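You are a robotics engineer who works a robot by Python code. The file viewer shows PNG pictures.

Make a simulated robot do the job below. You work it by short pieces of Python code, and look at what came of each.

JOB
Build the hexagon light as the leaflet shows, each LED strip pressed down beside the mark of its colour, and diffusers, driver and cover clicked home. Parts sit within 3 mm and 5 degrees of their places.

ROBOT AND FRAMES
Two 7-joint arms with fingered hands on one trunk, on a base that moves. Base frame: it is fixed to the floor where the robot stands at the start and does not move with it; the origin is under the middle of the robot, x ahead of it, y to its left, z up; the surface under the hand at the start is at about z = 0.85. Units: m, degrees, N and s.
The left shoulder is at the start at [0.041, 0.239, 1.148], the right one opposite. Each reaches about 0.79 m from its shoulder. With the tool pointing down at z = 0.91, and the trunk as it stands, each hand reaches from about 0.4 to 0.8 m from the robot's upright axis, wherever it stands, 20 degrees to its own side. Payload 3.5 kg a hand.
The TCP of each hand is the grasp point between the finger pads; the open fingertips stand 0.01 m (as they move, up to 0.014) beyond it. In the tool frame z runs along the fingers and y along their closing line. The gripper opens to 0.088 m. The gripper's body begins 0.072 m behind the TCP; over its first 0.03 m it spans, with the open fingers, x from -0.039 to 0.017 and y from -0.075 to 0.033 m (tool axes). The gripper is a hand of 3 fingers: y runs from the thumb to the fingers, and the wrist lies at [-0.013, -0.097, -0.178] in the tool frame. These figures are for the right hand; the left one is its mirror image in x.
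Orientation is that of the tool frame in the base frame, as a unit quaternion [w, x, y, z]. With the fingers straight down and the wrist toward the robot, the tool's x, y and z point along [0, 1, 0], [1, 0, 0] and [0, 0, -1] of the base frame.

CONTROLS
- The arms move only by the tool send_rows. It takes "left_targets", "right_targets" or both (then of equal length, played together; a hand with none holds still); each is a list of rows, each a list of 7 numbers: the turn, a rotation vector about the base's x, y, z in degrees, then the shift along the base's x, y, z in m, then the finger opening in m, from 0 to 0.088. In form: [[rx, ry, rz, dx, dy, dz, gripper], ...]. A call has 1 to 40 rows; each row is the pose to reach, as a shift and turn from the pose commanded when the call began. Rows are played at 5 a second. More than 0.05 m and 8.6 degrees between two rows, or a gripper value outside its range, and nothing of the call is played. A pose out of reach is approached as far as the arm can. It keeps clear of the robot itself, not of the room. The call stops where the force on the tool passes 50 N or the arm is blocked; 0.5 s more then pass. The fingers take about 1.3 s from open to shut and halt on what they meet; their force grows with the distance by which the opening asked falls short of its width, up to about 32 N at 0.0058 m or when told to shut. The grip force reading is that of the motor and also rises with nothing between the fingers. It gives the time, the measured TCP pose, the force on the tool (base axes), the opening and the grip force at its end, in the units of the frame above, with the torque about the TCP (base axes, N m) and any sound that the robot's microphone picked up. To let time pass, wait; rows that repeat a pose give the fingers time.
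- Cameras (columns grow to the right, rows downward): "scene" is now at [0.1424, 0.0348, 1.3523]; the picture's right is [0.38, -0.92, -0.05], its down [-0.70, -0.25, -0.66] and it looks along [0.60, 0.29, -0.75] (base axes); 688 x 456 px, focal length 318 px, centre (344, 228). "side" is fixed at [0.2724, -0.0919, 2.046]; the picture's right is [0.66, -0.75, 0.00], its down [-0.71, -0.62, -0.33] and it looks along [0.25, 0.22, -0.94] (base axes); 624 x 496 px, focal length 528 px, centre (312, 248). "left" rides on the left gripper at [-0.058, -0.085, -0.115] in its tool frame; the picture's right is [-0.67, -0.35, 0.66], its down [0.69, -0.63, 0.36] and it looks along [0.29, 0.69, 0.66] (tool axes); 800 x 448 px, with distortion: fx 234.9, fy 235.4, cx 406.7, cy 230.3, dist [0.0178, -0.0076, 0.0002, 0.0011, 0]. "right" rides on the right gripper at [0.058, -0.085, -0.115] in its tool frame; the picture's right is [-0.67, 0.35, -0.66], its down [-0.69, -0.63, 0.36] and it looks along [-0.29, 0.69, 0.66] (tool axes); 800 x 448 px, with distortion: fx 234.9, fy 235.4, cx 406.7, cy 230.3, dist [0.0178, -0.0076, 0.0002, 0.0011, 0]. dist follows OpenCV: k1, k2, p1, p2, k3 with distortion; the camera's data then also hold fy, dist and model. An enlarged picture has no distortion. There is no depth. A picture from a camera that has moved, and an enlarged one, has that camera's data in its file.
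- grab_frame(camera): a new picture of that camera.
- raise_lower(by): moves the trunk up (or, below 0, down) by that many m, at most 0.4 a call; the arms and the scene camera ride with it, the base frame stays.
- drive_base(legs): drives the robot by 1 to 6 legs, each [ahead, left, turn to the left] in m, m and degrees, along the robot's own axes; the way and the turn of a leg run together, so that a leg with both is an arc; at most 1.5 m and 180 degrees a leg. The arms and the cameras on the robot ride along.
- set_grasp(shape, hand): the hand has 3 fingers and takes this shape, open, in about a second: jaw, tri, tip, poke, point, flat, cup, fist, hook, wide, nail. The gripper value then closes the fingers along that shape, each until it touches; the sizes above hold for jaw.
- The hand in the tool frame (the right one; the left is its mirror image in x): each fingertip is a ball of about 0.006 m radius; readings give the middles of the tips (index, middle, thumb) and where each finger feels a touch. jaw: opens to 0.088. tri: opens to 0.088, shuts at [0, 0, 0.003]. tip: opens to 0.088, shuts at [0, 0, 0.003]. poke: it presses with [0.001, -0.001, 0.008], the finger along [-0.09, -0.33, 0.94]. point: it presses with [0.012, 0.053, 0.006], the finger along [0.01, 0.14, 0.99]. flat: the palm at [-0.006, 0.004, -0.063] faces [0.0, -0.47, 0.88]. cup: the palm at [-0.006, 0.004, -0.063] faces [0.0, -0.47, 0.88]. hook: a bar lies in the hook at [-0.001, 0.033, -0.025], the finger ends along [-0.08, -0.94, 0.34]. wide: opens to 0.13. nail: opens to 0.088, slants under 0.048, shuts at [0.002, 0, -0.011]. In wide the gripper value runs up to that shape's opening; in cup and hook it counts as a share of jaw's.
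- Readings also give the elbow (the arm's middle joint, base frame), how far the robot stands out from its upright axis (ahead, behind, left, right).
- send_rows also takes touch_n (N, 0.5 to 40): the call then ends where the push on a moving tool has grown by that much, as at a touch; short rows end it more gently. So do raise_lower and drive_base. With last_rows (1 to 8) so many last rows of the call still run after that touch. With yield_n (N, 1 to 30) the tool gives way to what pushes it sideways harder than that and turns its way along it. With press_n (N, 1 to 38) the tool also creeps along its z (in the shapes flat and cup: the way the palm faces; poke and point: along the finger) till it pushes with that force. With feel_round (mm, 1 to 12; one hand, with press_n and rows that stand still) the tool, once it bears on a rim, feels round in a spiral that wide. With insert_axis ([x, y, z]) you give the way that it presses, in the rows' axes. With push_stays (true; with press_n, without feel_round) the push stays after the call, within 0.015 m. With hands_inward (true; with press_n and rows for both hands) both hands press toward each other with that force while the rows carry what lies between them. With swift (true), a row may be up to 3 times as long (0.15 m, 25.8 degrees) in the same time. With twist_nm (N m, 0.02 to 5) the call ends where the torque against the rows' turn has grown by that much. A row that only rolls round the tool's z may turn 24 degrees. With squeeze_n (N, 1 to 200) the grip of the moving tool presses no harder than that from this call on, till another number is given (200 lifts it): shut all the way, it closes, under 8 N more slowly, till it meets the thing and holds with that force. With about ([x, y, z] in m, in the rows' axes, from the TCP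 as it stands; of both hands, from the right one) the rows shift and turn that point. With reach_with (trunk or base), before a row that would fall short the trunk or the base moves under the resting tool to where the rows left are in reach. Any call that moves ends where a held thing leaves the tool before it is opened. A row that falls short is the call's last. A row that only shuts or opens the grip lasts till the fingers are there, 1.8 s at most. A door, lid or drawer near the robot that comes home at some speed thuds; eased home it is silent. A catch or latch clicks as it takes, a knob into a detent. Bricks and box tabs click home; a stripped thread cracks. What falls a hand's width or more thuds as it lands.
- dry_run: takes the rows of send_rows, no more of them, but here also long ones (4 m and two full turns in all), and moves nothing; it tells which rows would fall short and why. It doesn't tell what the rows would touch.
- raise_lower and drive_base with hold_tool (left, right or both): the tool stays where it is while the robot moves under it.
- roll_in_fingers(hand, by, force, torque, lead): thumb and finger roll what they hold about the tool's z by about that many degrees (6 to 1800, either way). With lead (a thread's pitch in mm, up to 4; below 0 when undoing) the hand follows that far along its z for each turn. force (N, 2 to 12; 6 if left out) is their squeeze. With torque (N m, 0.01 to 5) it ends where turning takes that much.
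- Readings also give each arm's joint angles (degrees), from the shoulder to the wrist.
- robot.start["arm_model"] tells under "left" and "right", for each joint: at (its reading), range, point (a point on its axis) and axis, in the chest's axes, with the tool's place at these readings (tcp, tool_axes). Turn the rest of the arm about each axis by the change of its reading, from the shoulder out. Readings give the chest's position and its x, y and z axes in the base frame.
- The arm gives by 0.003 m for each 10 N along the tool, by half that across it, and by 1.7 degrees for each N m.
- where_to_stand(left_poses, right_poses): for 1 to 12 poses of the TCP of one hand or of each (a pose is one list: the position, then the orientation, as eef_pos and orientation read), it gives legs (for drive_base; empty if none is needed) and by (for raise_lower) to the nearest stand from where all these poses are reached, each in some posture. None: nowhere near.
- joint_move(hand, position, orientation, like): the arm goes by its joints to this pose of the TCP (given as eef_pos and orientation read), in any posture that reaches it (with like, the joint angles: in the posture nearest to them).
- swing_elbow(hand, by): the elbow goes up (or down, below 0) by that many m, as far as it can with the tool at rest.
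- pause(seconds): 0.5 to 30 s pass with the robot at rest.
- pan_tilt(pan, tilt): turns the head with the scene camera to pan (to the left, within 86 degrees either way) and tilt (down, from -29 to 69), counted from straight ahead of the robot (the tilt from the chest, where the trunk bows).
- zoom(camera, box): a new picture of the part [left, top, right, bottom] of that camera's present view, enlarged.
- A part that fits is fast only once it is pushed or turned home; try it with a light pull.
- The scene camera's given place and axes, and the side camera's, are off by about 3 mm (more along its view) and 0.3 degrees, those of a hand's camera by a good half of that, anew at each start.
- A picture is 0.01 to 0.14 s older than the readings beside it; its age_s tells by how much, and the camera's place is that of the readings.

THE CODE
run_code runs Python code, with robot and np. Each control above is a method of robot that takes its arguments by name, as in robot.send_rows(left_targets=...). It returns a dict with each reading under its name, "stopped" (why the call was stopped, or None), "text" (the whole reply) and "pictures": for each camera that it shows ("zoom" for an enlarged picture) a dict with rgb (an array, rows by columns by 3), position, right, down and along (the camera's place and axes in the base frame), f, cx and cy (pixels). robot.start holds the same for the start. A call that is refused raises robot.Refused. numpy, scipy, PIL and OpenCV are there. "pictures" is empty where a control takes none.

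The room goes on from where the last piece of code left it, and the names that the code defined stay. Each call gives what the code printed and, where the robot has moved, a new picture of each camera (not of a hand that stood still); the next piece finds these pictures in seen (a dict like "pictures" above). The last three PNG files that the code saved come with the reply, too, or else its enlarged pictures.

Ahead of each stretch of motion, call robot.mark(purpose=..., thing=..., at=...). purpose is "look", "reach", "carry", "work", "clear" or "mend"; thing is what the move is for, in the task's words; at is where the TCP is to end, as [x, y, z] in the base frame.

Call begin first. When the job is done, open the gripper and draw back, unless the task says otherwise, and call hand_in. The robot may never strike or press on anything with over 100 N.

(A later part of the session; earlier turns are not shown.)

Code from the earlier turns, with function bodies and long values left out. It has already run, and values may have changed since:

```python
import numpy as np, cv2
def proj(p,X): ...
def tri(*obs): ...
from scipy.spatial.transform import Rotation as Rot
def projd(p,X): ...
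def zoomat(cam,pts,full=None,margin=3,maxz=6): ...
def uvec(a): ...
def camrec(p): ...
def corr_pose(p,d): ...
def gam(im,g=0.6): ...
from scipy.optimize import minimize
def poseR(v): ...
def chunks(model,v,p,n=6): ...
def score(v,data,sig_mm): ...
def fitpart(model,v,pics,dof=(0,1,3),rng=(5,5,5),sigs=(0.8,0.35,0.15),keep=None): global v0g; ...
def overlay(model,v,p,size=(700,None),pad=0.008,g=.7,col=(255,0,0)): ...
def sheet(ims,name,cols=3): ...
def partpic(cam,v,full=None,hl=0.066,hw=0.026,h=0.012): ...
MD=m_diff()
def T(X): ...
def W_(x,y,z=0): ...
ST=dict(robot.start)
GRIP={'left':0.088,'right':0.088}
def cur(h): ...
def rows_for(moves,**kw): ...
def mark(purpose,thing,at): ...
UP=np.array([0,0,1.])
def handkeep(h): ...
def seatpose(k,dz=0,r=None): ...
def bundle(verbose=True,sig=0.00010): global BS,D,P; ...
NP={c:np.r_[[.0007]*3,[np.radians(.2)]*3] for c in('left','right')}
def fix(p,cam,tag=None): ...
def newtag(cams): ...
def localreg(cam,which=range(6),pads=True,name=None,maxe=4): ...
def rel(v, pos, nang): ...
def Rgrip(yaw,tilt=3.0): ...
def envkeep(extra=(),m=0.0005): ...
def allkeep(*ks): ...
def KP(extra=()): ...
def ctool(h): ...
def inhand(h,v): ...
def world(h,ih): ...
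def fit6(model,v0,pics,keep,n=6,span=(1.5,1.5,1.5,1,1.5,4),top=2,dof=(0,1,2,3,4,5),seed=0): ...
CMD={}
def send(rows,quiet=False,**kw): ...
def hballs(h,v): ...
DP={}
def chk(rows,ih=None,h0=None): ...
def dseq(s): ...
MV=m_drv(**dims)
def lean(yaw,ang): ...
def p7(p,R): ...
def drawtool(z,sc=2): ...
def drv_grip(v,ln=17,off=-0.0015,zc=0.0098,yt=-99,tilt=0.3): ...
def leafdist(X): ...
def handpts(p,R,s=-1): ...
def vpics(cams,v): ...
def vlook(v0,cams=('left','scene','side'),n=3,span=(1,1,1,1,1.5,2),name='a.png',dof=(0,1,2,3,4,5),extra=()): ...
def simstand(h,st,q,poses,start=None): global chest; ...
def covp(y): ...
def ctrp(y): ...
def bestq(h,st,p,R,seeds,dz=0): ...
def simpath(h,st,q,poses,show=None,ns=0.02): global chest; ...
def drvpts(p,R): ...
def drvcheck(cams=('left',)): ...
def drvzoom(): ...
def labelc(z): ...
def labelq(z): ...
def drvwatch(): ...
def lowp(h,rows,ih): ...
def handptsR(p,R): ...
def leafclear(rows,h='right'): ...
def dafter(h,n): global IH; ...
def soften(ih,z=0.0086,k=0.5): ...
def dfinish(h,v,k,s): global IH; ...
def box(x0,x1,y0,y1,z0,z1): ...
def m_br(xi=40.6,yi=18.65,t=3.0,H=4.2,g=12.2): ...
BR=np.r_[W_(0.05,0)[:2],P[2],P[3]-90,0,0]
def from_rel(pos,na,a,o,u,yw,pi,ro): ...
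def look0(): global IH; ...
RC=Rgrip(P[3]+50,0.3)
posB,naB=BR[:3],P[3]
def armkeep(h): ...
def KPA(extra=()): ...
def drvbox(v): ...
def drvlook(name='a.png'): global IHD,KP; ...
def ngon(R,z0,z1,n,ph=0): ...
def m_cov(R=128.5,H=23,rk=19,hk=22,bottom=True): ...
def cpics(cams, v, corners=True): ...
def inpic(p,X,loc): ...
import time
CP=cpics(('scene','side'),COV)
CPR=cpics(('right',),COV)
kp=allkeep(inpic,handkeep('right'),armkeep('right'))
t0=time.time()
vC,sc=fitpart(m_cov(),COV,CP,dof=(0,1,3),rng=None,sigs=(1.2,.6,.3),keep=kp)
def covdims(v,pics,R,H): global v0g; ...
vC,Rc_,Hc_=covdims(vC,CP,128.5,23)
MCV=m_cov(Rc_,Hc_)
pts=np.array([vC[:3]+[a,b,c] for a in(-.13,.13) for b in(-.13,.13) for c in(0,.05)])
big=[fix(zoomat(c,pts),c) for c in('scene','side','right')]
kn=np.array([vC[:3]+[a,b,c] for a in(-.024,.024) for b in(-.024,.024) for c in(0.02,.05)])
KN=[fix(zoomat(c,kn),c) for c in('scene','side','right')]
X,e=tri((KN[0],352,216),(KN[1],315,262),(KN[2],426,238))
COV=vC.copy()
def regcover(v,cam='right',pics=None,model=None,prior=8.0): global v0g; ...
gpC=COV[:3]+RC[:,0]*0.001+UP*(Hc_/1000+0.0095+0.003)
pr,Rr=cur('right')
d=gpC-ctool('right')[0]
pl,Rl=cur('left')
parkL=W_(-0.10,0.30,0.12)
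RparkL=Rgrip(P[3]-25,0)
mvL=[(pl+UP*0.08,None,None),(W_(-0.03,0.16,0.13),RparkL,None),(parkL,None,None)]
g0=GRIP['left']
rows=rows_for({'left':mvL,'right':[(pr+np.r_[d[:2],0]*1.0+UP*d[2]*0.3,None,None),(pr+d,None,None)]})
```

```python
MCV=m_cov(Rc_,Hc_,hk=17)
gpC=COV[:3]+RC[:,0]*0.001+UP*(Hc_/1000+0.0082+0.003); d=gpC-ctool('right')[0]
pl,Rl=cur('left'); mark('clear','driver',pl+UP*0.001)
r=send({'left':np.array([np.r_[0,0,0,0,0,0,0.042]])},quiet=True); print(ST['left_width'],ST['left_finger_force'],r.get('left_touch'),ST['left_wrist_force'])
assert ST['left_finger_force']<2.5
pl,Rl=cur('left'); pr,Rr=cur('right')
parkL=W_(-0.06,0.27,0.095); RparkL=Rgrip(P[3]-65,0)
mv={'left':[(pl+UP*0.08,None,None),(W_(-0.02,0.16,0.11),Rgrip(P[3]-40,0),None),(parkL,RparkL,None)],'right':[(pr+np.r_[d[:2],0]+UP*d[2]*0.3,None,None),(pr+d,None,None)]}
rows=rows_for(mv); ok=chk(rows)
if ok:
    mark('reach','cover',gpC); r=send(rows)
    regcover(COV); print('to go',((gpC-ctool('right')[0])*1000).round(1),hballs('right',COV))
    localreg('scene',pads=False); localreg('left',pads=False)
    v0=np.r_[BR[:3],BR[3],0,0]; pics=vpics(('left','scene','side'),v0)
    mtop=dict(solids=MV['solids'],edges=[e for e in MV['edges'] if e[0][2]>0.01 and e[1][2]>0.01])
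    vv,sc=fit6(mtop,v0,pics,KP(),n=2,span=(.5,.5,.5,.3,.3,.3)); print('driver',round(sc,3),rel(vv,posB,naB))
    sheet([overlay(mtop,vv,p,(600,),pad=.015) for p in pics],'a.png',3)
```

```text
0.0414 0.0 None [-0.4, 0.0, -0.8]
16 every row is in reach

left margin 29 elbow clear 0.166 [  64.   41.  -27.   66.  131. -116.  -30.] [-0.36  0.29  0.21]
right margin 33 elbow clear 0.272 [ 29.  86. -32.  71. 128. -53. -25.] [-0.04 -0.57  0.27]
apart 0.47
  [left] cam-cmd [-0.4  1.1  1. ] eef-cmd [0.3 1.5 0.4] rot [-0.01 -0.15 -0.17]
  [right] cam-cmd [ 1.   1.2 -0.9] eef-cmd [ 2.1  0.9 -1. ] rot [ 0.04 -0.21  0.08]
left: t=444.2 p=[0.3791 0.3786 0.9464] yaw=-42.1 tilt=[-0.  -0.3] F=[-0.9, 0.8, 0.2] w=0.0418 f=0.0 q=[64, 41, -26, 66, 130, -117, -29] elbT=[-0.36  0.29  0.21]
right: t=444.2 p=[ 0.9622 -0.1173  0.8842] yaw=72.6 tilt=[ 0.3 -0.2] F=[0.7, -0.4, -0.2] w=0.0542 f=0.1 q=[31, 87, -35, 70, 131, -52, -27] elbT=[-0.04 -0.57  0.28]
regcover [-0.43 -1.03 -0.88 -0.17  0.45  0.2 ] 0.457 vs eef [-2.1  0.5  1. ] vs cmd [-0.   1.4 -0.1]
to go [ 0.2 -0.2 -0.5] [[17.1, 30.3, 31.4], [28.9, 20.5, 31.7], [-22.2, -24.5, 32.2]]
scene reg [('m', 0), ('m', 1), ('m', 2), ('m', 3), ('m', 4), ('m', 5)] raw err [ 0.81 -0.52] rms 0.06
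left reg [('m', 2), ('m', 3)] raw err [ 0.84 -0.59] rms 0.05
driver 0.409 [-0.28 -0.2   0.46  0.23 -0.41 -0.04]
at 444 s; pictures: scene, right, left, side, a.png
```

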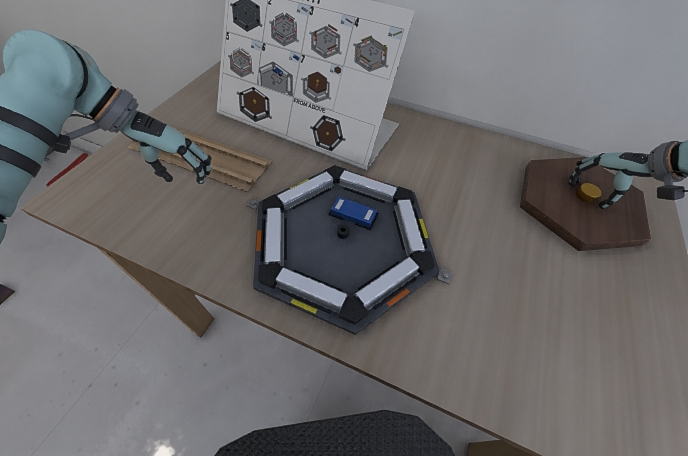

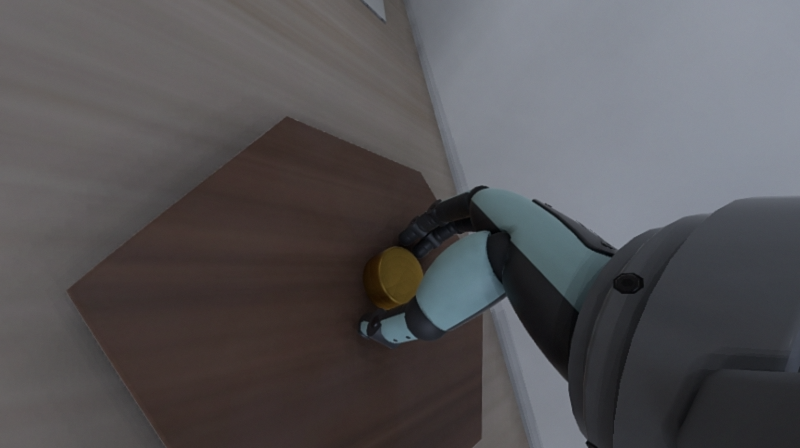

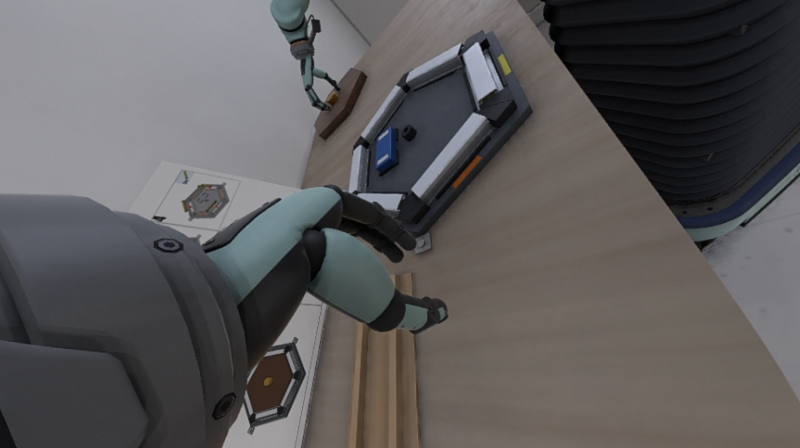

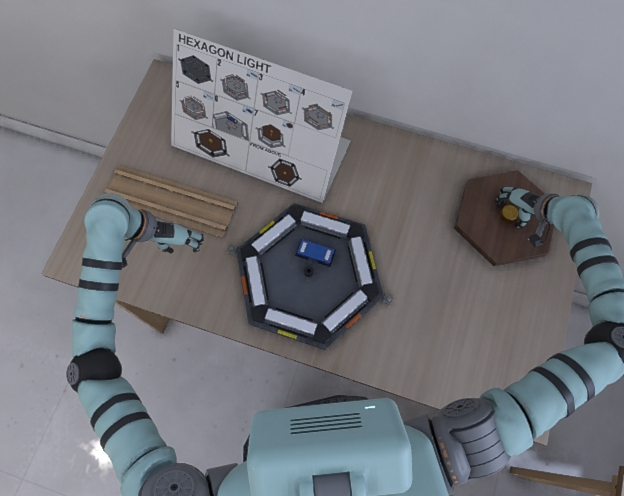

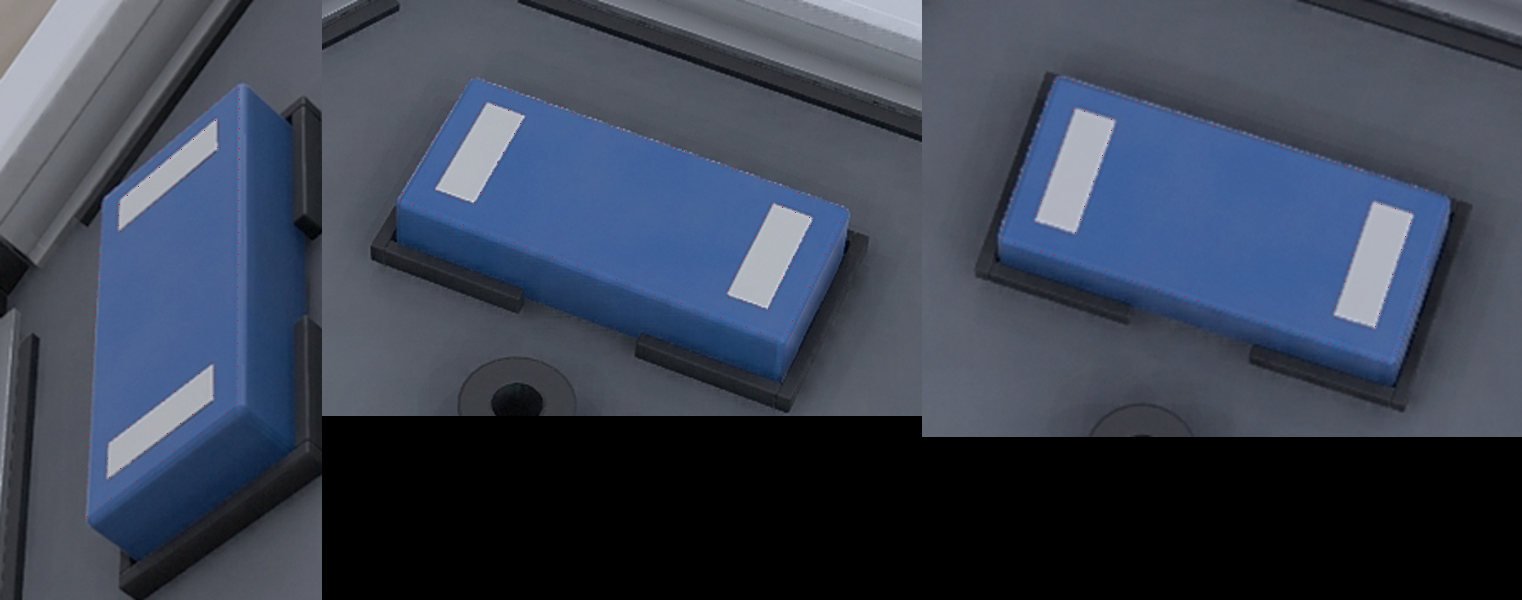

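```python
ims=[]
for k in range(6):
    pos,na=seatpose(k); v0=np.r_[pos+UP*0.0075,na-90,0,0]; pp=[partpic(c,v0,hw=.02) for c in ('scene','side','left')]
    vv,sc=fit6(MD,v0,pp,KP(),n=3,span=(.5,.5,.7,.3,.3,1),dof=(0,1,2,3,4)); print(k,round(sc,3),rel(vv,pos,na)); DP[k]=vv
pts=np.array([W_(a,b,0.02) for a in(-.16,.16) for b in(-.17,.17)])
sheet([gam(zoomat('scene',pts)['rgb'],.7),gam(zoomat('left',pts)['rgb'],.7)],'a.png')
```

```text
0 0.383 [-0.71  0.51  7.64 -0.04 -0.02  0.  ]
1 0.38 [-0.45  0.27  8.13 -0.14  0.08  0.  ]
2 0.378 [ 0.69 -0.22  7.63  0.31 -0.04  0.  ]
3 0.359 [ 0.25  0.03  7.54  0.29 -0.1   0.  ]
4 0.379 [ 0.14 -0.5   7.43  0.01  0.11 -0.  ]
5 0.362 [ 0.51 -0.45  7.2  -0.03  0.08  0.  ]
at 444 s; pictures: a.png
```

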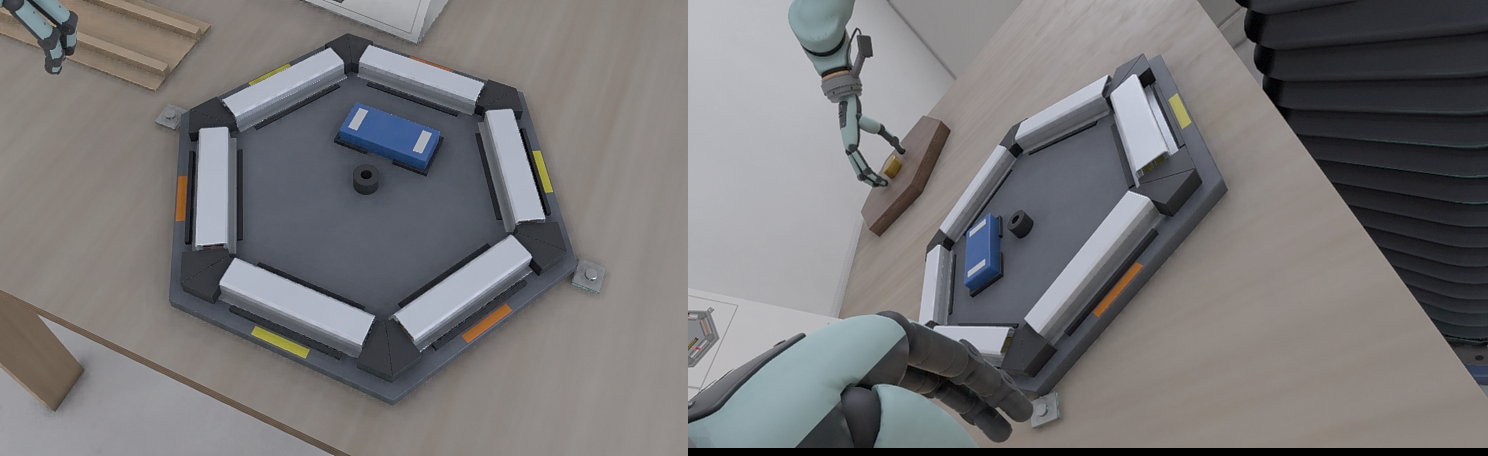

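```python
r=send({'right':np.array([np.r_[0,0,0,0,0,-0.0005,0.02]])},squeeze_n=20); print(ST['right_fingertips'])
def covfit(v0,cams=('scene','side'),model=None,dof=(0,1,2,3,4,5),sigs=(1.2,.6,.3,.2),extra=(),env=False):
    model=model or MCV; pics=cpics(cams,v0); ks=[inpic,handkeep('right'),armkeep('right'),handkeep('left'),armkeep('left')]+([envkeep(extra)] if env else [])
    return fitpart(model,v0,pics,dof=dof,rng=None,sigs=sigs,keep=allkeep(*ks))
def covshow(v,cams=('scene','side','right','left'),name='a.png',model=None):
    pts=np.array([v[:3]+[a,b,c] for a in(-.14,.14) for b in(-.14,.14) for c in(0,.04)]); ims=[]
    for c in cams:
        try: ims.append(overlay(model or MCV,v,fix(zoomat(c,pts),c),(900,),pad=.03))
        except Exception as e: print(c,e)
    sheet(ims,name,2)
localreg('scene',pads=False); v,sc=covfit(COV,dof=(0,1,3)); print(round(sc,3),T(v[:3])*1000,v[3]-P[3])
regcover(v); IHC=inhand('right',v); print(IHC[0]*1000,hballs('right',v))
```

```text
[right] cam-cmd [-0.3  1.5 -0.2] eef-cmd [ 0.4  0.5 -2.2] rot [ 0.22 -0.15  0.01]
right: t=445.7 p=[ 0.9605 -0.1177  0.8825] yaw=72.6 tilt=[ 0.3 -0.2] F=[-1.1, 0.1, -0.2] w=0.0282 f=19.7 q=[30, 87, -35, 70, 131, -52, -27] elbT=[-0.04 -0.57  0.28]
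  stopped:  {'right_touch': [[0.0025, 0.018, 0.0042], [-0.0079, 0.0175, 0.0037], [0.0006, -0.0185, 0.0033]]}
[[0.0046, 0.0218, 0.0028], [-0.01, 0.0215, 0.0033], [0.0002, -0.0215, 0.002]]
scene reg [('m', 0), ('m', 1), ('m', 2), ('m', 3), ('m', 4), ('m', 5)] raw err [ 0.86 -0.57] rms 0.05
0.334 [ 285.4 -410.2    0. ] -0.07001386670641452
regcover [-0.71 -0.53 -0.13 -0.56  0.18 -0.51] 0.462 vs eef [-1.2  1.   1.8] vs cmd [-0.9  1.4 -0.4]
[-1.952  -0.1674 33.2595] [[8.9, 20.9, 30.6], [19.9, 11.2, 30.2], [-15.6, -15.1, 31.1]]
at 446 s; pictures: scene, right, side, 5197_zoom.png, 5198_zoom.png, 5199_zoom.png
```

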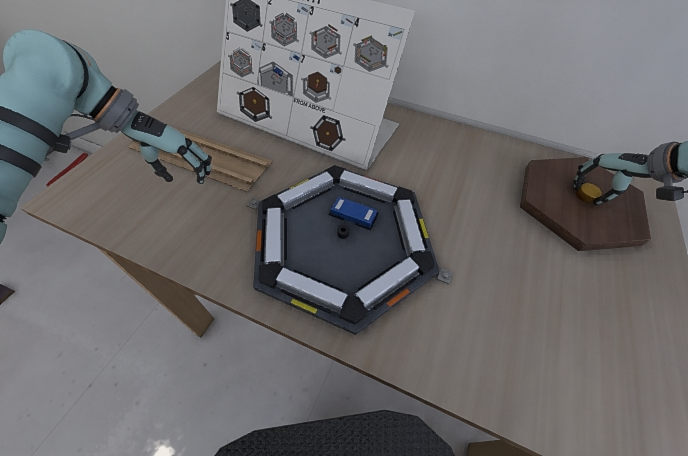

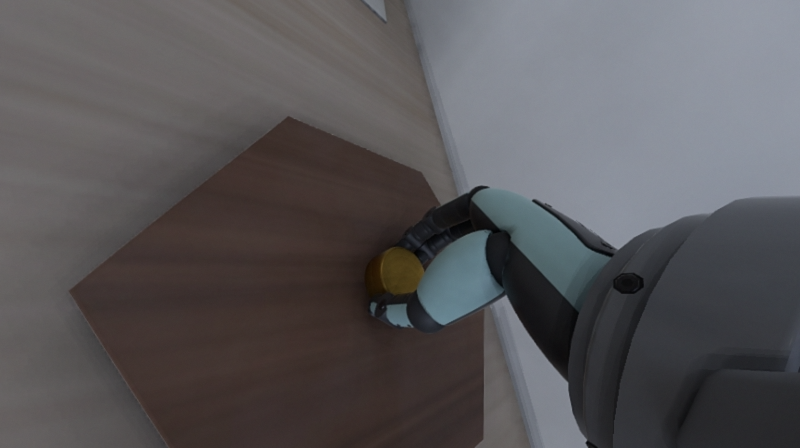

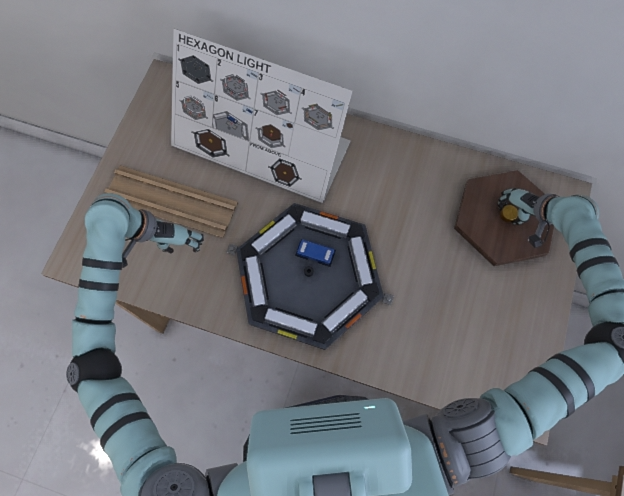

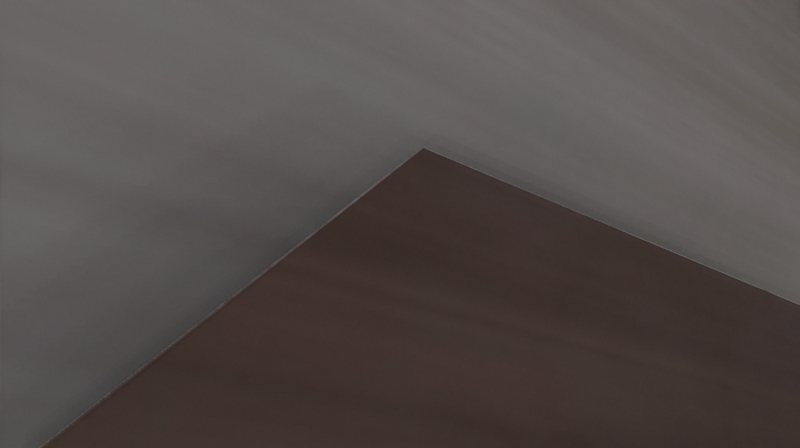

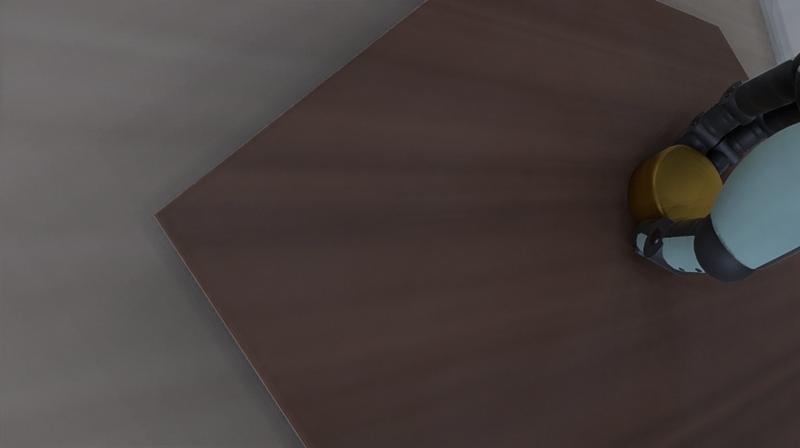

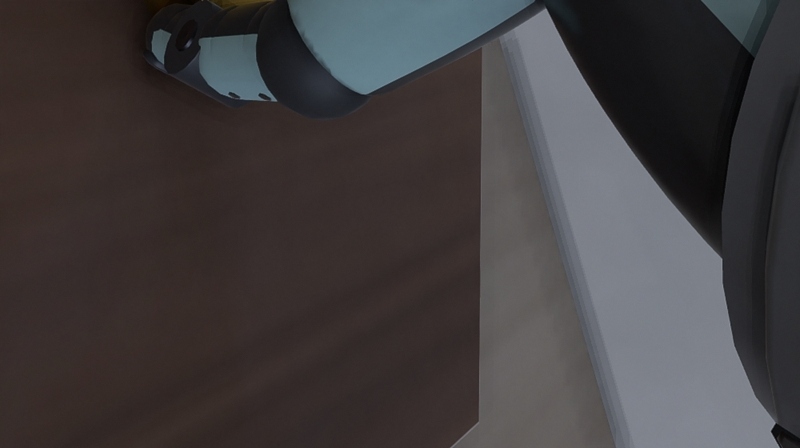

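```python
tgtC=np.r_[P[0],P[1],P[2]]
mark('carry','cover',tgtC+UP*0.035)
r=send({'right':np.array([np.r_[0,0,0,0,0,z,GRIP['right']] for z in(0.003,0.008,0.013)])})
localreg('scene',pads=False); v0=world('right',IHC); v,sc=covfit(v0); print(round(sc,3),(T(v[:3])*1000).round(1),(v[3:]-[P[3],0,0]).round(2))
regcover(v); IHC=inhand('right',v); print(IHC[0]*1000,hballs('right',v)); covshow(v,('scene','side'))
```

```text
[right] cam-cmd [ 0.4  1.5 -0.2] eef-cmd [ 2.1  0.9 -1. ] rot [ 0.01 -0.31  0.02]
right: t=446.6 p=[ 0.9622 -0.1173  0.8967] yaw=72.6 tilt=[ 0.3 -0.3] F=[-0.1, -0.3, -2.9] w=0.0279 f=20.2 q=[31, 88, -35, 71, 131, -53, -26] elbT=[-0.04 -0.57  0.29]
  stopped:  {'right_touch': [[0.0046, 0.017, 0.0036], [-0.008, 0.0171, 0.0028], [0.0004, -0.018, 0.0028]]}
scene reg [('m', 0), ('m', 1), ('m', 2), ('m', 3), ('m', 4), ('m', 5)] raw err [ 0.83 -0.51] rms 0.06
0.286 [ 285.3 -411.1   13. ] [-0.13  0.32  0.04]
regcover [-0.34  0.29 -0.92  0.68 -0.43  0.49] 0.474 vs eef [-2.6  0.1  1. ] vs cmd [-0.5  1.  -0.1]
[-2.1014 -0.5677 33.5626] [[8.1, 20.0, 31.0], [19.2, 10.5, 31.4], [-15.5, -14.8, 31.3]]
at 447 s; pictures: scene, right, side, a.png
```

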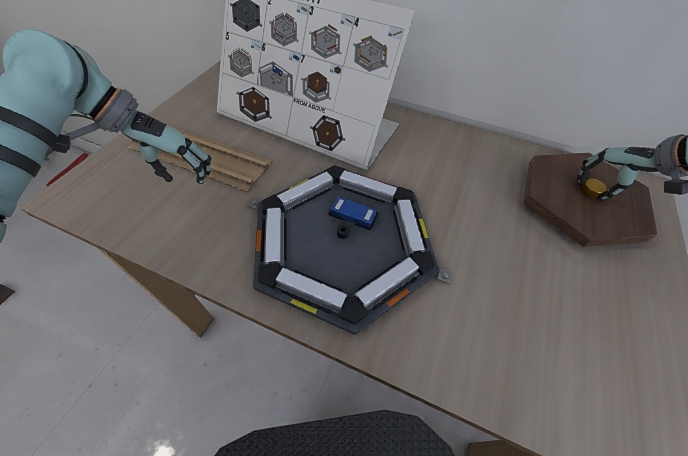

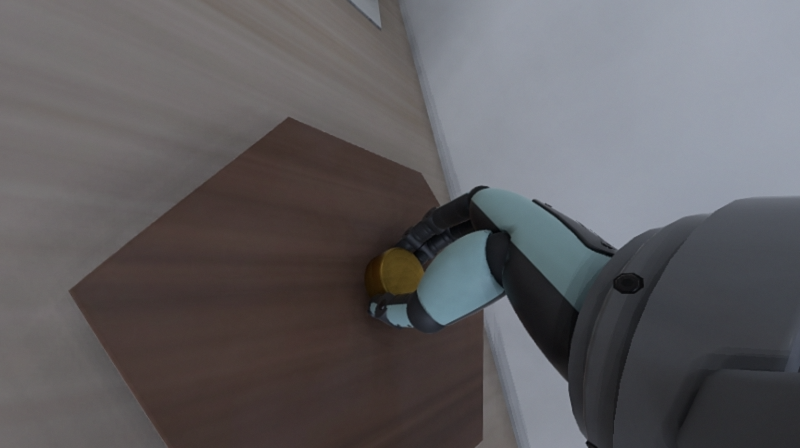

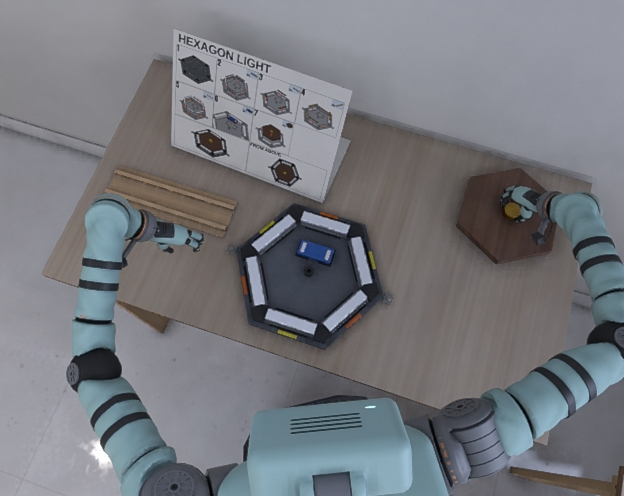

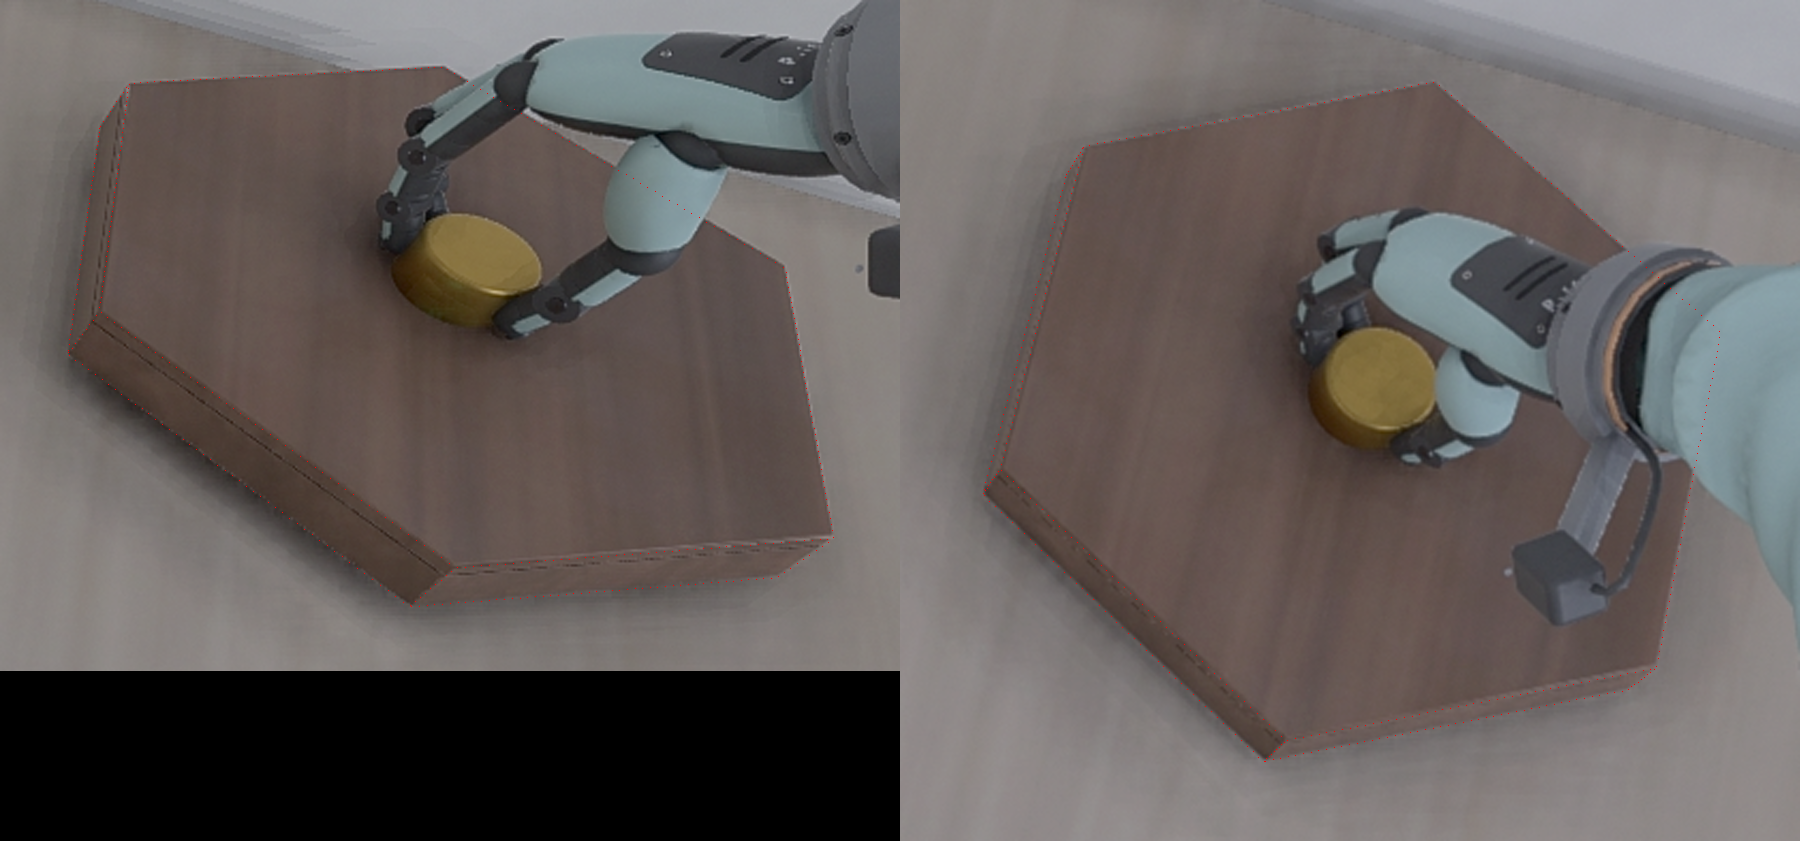

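```python
def cov_tool(ih,pos,yaw): 
    Rt=poseR([0,0,0,yaw,0,0])@ih[1].T; return pos-Rt@ih[0],Rt
pt,Rt=cov_tool(IHC,tgtC+UP*0.025,P[3]+30); p,R=cur('right'); pt=pt+(p-ctool('right')[0])
mv={'right':[(p+UP*0.05-uvec(P[3])*0.01,None,None),(pt+UP*0.03-uvec(P[3]+90)*0.03,Rt,None),(pt,None,None)]}
rows=rows_for(mv,vmax=0.032,wmax=4); ok=chk(rows)
def covpts(p,R): return [p+R@(IHC[0]+IHC[1]@[0.129*np.cos(a),0.129*np.sin(a),z]) for a in np.arange(0,6.28,np.pi/12) for z in(0,0.022)]
zz=[(p+a[3:6],Rot.from_rotvec(np.radians(a[:3])).as_matrix()@R) for a in rows['right']]
print([(round(np.linalg.norm(T(z[0])[:2])*1000),round(min(T(x)[2] for x in covpts(*z))*1000),round(min(leafdist(x) for x in covpts(*z))*1000)) for z in zz])
if ok:
    r=send(rows)
    def covlook(dof=(0,1,2,3,4,5),model=None,env=False,cams=('scene','side','left'),name='a.png'):
        global IHC
        localreg('scene',pads=False); localreg('left',pads=False); nm=localreg('right',pads=False)
        v0=world('right',IHC); print('by hand',crel(v0))
        v,sc=covfit(v0,cams=cams,model=model,dof=dof,env=env,extra=DBOX if env else ()); print(round(sc,3),'fixed cams',crel(v))
        covshow(v,model=model,name=name); return v,v0
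    def crel(v):
        t=T(v[:3])*1000; n=poseR(v)[:,2]; return dict(X=round(t[0],2),Y=round(t[1],2),up=round((v[2]-P[2])*1000,2),yaw=round((v[3]-P[3])%60-30,2),tiltX=round(np.degrees(n@uvec(P[3])),2),tiltY=round(np.degrees(n@uvec(P[3]+90)),2))
    DBOX=[(DP[k][:3],poseR(DP[k]),np.array([-.0575,-.012,-.0075]),np.array([.0575,.012,.0105])) for k in range(6)]
    v,v0=covlook()
```

```text
21 every row is in reach

right margin 23 elbow clear 0.216 [ 64.  51. -55. 115.  80. -75.  47.] [ 0.04 -0.38  0.22]
[(499, 17, 302), (487, 31, 292), (460, 44, 270), (430, 51, 246), (399, 56, 223), (368, 59, 199), (337, 61, 178), (305, 63, 157), (274, 64, 138), (243, 64, 122), (212, 64, 109), (181, 64, 98), (149, 63, 93), (118, 61, 87), (87, 59, 87), (56, 55, 91), (31, 50, 92), (14, 45, 94), (5, 40, 93), (1, 37, 91), (1, 36, 91)]
  [right] cam-cmd [ 0.2  1.4 -0.6] eef-cmd [ 1.2 -1.2 -0.9] rot [ 0.13 -0.19 -0.33]
right: t=451.9 p=[0.5387 0.1477 0.921 ] yaw=102.6 tilt=[ 0.7 -0.2] F=[-0.6, -0.1, -2.2] w=0.0272 f=19.7 q=[64, 52, -55, 116, 80, -75, 48] elbT=[ 0.03 -0.38  0.22]
  stopped:  {'right_touch': [[0.0051, 0.0163, 0.0039], [-0.008, 0.0168, 0.0037], [-0.001, -0.019, 0.0026]]}
scene reg [('m', 1), ('m', 2), ('m', 3), ('m', 4), ('m', 5)] raw err [ 0.89 -0.54] rms 0.05
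left reg [('m', 2), ('m', 3)] raw err [-0.74  0.25] rms 0.06
right reg [('m', 3)] raw err [-0.83  0.46] rms 0.02
by hand {'X': np.float64(0.7), 'Y': np.float64(-0.3), 'up': np.float64(24.31), 'yaw': np.float64(-0.17), 'tiltX': np.float64(0.08), 'tiltY': np.float64(0.01)}
0.421 fixed cams {'X': np.float64(0.2), 'Y': np.float64(-0.5), 'up': np.float64(24.08), 'yaw': np.float64(2.4), 'tiltX': np.float64(-0.14), 'tiltY': np.float64(0.51)}
at 452 s; pictures: scene, right, side, a.png
```

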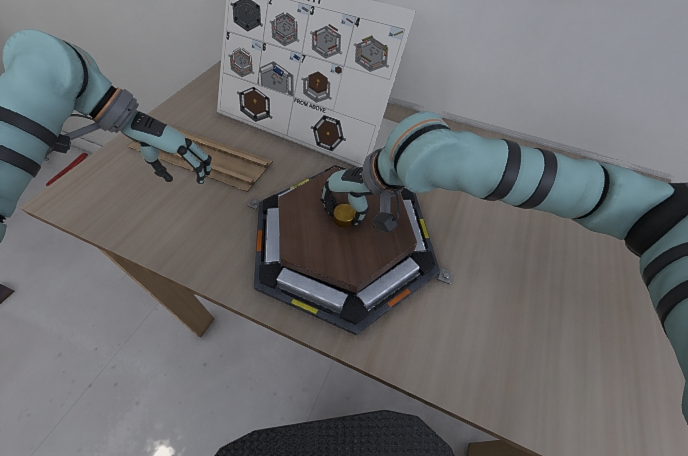

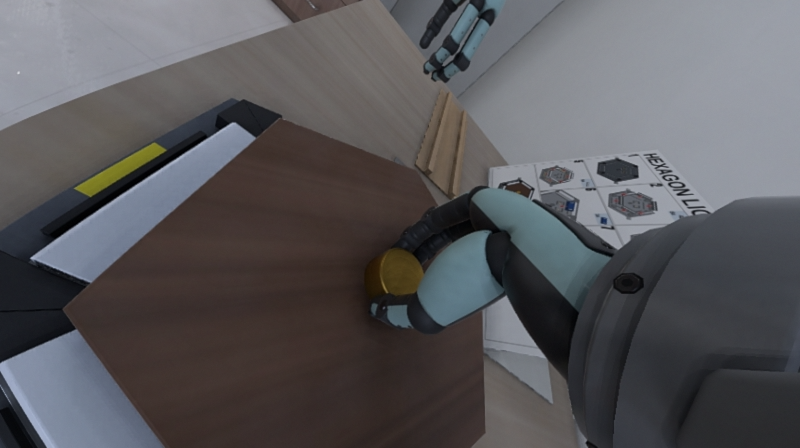

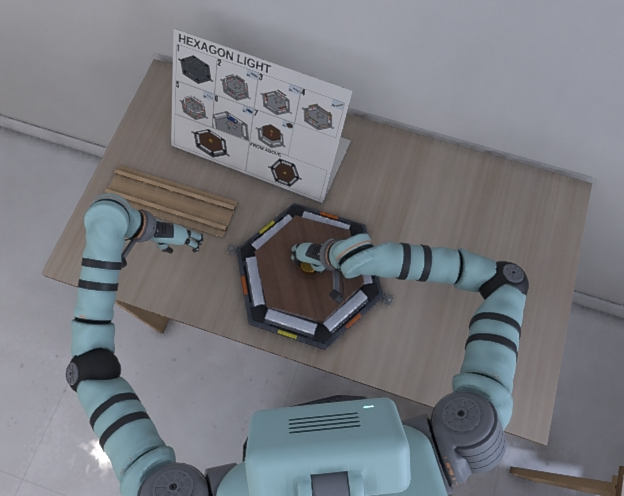

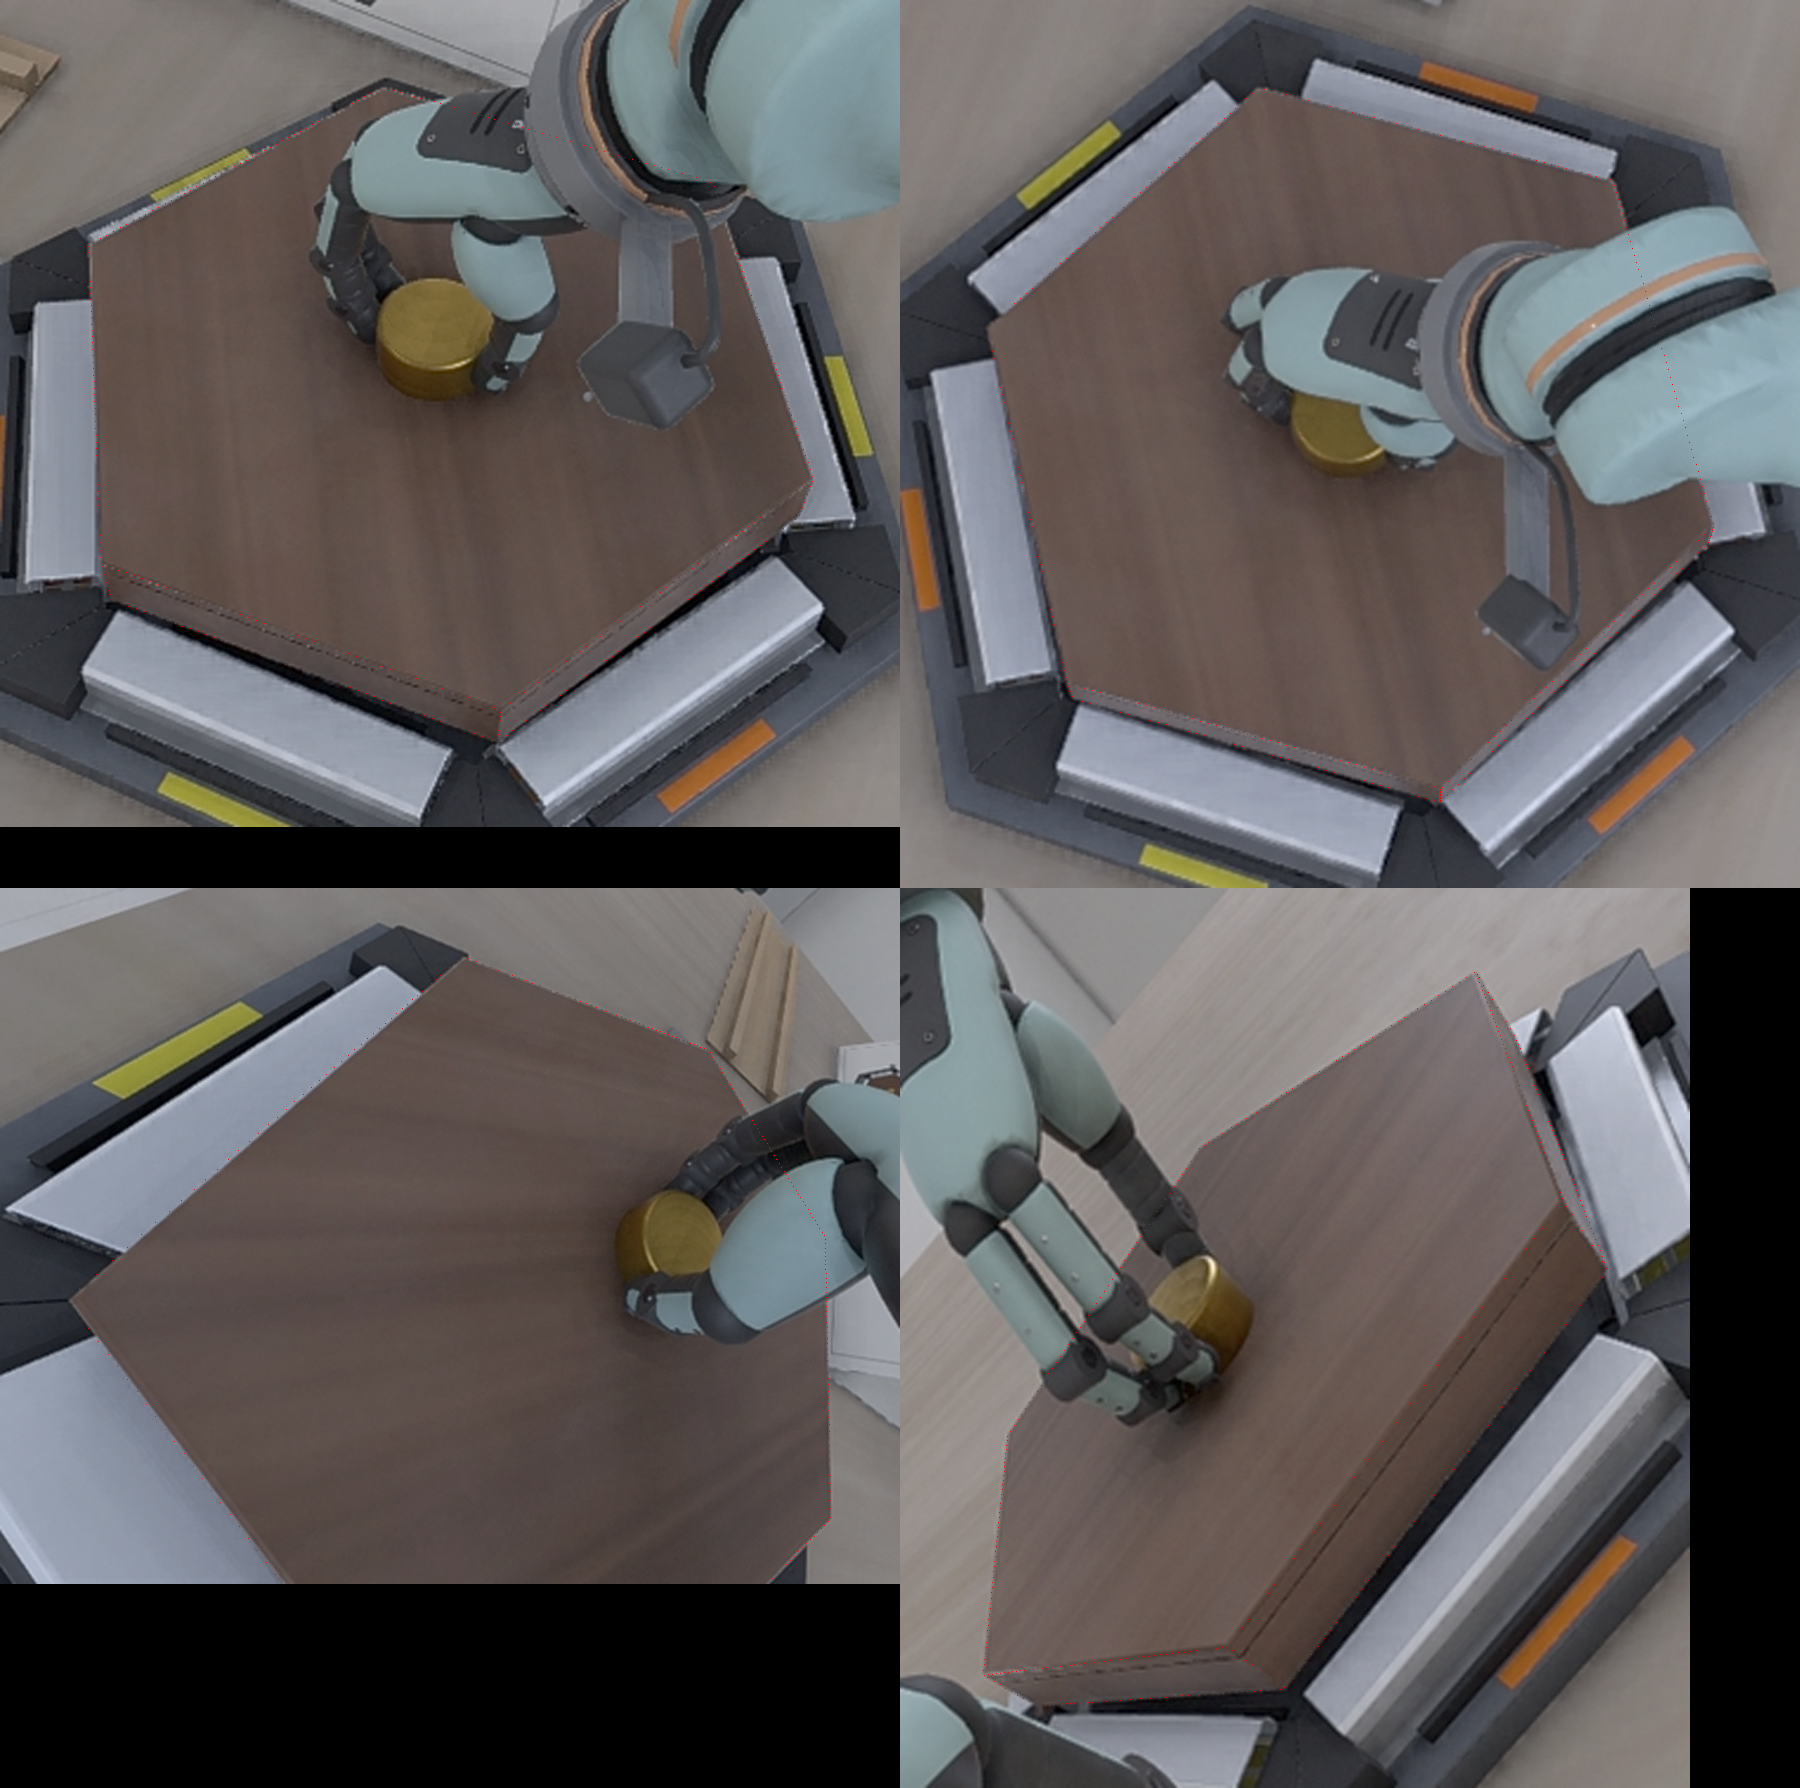

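```python
import inspect
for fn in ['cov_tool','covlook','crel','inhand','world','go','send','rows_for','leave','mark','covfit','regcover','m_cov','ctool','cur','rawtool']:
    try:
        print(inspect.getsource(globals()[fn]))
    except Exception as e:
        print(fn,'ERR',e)
print(v, crel(v))
print(GRIP, CMD)
```

```text
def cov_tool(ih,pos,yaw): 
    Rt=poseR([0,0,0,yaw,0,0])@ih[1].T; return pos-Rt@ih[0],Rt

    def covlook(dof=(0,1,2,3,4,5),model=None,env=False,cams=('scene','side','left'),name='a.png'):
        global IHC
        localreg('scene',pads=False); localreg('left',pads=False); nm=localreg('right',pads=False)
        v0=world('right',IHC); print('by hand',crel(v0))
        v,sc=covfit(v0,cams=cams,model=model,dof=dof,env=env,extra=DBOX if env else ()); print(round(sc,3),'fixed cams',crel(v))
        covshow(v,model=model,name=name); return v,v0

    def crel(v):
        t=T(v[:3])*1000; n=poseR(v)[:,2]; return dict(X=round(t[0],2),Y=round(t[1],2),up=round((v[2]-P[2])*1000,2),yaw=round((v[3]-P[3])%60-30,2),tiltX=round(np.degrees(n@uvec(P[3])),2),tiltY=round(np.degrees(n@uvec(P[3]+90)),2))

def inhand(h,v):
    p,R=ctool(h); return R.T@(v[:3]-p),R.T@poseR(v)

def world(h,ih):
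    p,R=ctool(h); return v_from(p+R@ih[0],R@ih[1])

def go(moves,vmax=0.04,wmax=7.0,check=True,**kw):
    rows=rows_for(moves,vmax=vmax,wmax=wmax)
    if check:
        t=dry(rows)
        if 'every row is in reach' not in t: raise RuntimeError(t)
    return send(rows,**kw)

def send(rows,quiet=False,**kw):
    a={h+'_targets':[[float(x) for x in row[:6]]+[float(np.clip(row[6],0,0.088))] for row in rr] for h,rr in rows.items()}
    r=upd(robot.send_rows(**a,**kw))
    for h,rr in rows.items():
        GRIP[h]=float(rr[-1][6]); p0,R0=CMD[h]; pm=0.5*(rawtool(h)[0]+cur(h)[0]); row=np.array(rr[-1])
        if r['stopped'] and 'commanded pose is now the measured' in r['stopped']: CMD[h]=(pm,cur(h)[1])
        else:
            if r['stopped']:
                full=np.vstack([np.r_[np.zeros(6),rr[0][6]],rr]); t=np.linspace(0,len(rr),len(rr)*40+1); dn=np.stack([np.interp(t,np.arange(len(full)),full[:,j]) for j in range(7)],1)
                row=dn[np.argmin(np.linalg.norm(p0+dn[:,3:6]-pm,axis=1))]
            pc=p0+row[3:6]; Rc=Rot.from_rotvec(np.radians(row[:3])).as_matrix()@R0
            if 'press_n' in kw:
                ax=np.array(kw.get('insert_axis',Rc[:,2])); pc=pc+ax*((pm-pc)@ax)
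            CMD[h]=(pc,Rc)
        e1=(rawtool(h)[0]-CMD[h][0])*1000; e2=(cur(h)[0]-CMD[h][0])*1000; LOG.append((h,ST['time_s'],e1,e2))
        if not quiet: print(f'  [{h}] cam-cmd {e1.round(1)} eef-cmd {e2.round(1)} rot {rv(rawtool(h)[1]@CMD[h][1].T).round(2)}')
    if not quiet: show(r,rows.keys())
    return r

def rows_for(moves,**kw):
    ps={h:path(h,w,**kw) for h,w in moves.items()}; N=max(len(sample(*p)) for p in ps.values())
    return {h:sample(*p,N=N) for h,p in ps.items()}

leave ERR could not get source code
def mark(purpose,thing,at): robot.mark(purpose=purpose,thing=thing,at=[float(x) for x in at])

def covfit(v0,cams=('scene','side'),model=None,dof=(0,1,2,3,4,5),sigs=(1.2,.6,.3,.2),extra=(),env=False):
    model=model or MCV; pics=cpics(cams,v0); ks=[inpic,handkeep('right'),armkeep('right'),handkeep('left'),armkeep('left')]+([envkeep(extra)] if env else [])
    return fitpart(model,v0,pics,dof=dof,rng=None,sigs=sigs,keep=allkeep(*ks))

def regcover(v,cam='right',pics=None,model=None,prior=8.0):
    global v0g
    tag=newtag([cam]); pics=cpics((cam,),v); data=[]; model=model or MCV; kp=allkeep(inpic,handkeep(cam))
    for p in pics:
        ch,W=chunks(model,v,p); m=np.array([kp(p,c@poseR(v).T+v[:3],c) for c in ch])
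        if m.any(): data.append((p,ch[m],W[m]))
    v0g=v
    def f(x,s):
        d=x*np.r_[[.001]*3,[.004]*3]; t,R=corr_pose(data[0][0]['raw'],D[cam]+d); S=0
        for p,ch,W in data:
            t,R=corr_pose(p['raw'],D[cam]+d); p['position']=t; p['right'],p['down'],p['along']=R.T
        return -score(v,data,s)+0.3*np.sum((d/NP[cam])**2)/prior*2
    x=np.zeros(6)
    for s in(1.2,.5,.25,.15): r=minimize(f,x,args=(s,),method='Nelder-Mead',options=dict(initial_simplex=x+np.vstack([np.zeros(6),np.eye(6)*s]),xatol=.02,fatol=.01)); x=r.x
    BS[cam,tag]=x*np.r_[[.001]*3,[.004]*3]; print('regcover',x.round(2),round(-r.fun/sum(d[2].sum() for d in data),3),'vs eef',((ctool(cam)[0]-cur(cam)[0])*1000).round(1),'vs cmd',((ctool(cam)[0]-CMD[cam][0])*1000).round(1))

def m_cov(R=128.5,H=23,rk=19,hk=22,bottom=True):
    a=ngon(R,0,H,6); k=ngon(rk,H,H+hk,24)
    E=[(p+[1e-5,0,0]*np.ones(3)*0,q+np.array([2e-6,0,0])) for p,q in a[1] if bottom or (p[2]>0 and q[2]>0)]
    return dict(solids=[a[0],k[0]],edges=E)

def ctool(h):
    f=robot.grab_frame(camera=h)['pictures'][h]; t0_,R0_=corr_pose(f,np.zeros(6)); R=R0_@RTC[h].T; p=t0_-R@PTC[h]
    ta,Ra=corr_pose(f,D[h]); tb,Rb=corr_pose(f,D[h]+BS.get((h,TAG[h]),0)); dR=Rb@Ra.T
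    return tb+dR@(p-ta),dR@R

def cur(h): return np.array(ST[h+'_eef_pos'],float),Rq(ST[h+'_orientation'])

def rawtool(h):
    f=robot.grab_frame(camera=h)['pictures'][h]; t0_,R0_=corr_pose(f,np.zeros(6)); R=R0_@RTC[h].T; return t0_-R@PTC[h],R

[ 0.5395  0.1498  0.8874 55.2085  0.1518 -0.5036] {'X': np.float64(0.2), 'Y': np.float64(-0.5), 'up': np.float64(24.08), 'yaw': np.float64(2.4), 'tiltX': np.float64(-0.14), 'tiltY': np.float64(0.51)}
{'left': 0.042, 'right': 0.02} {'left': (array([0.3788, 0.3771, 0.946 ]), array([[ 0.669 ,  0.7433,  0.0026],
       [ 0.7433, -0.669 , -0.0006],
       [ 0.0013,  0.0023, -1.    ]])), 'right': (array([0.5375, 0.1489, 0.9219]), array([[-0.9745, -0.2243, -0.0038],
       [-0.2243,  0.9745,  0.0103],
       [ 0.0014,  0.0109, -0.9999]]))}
at 452 s; pictures: none, as the robot has not moved
```

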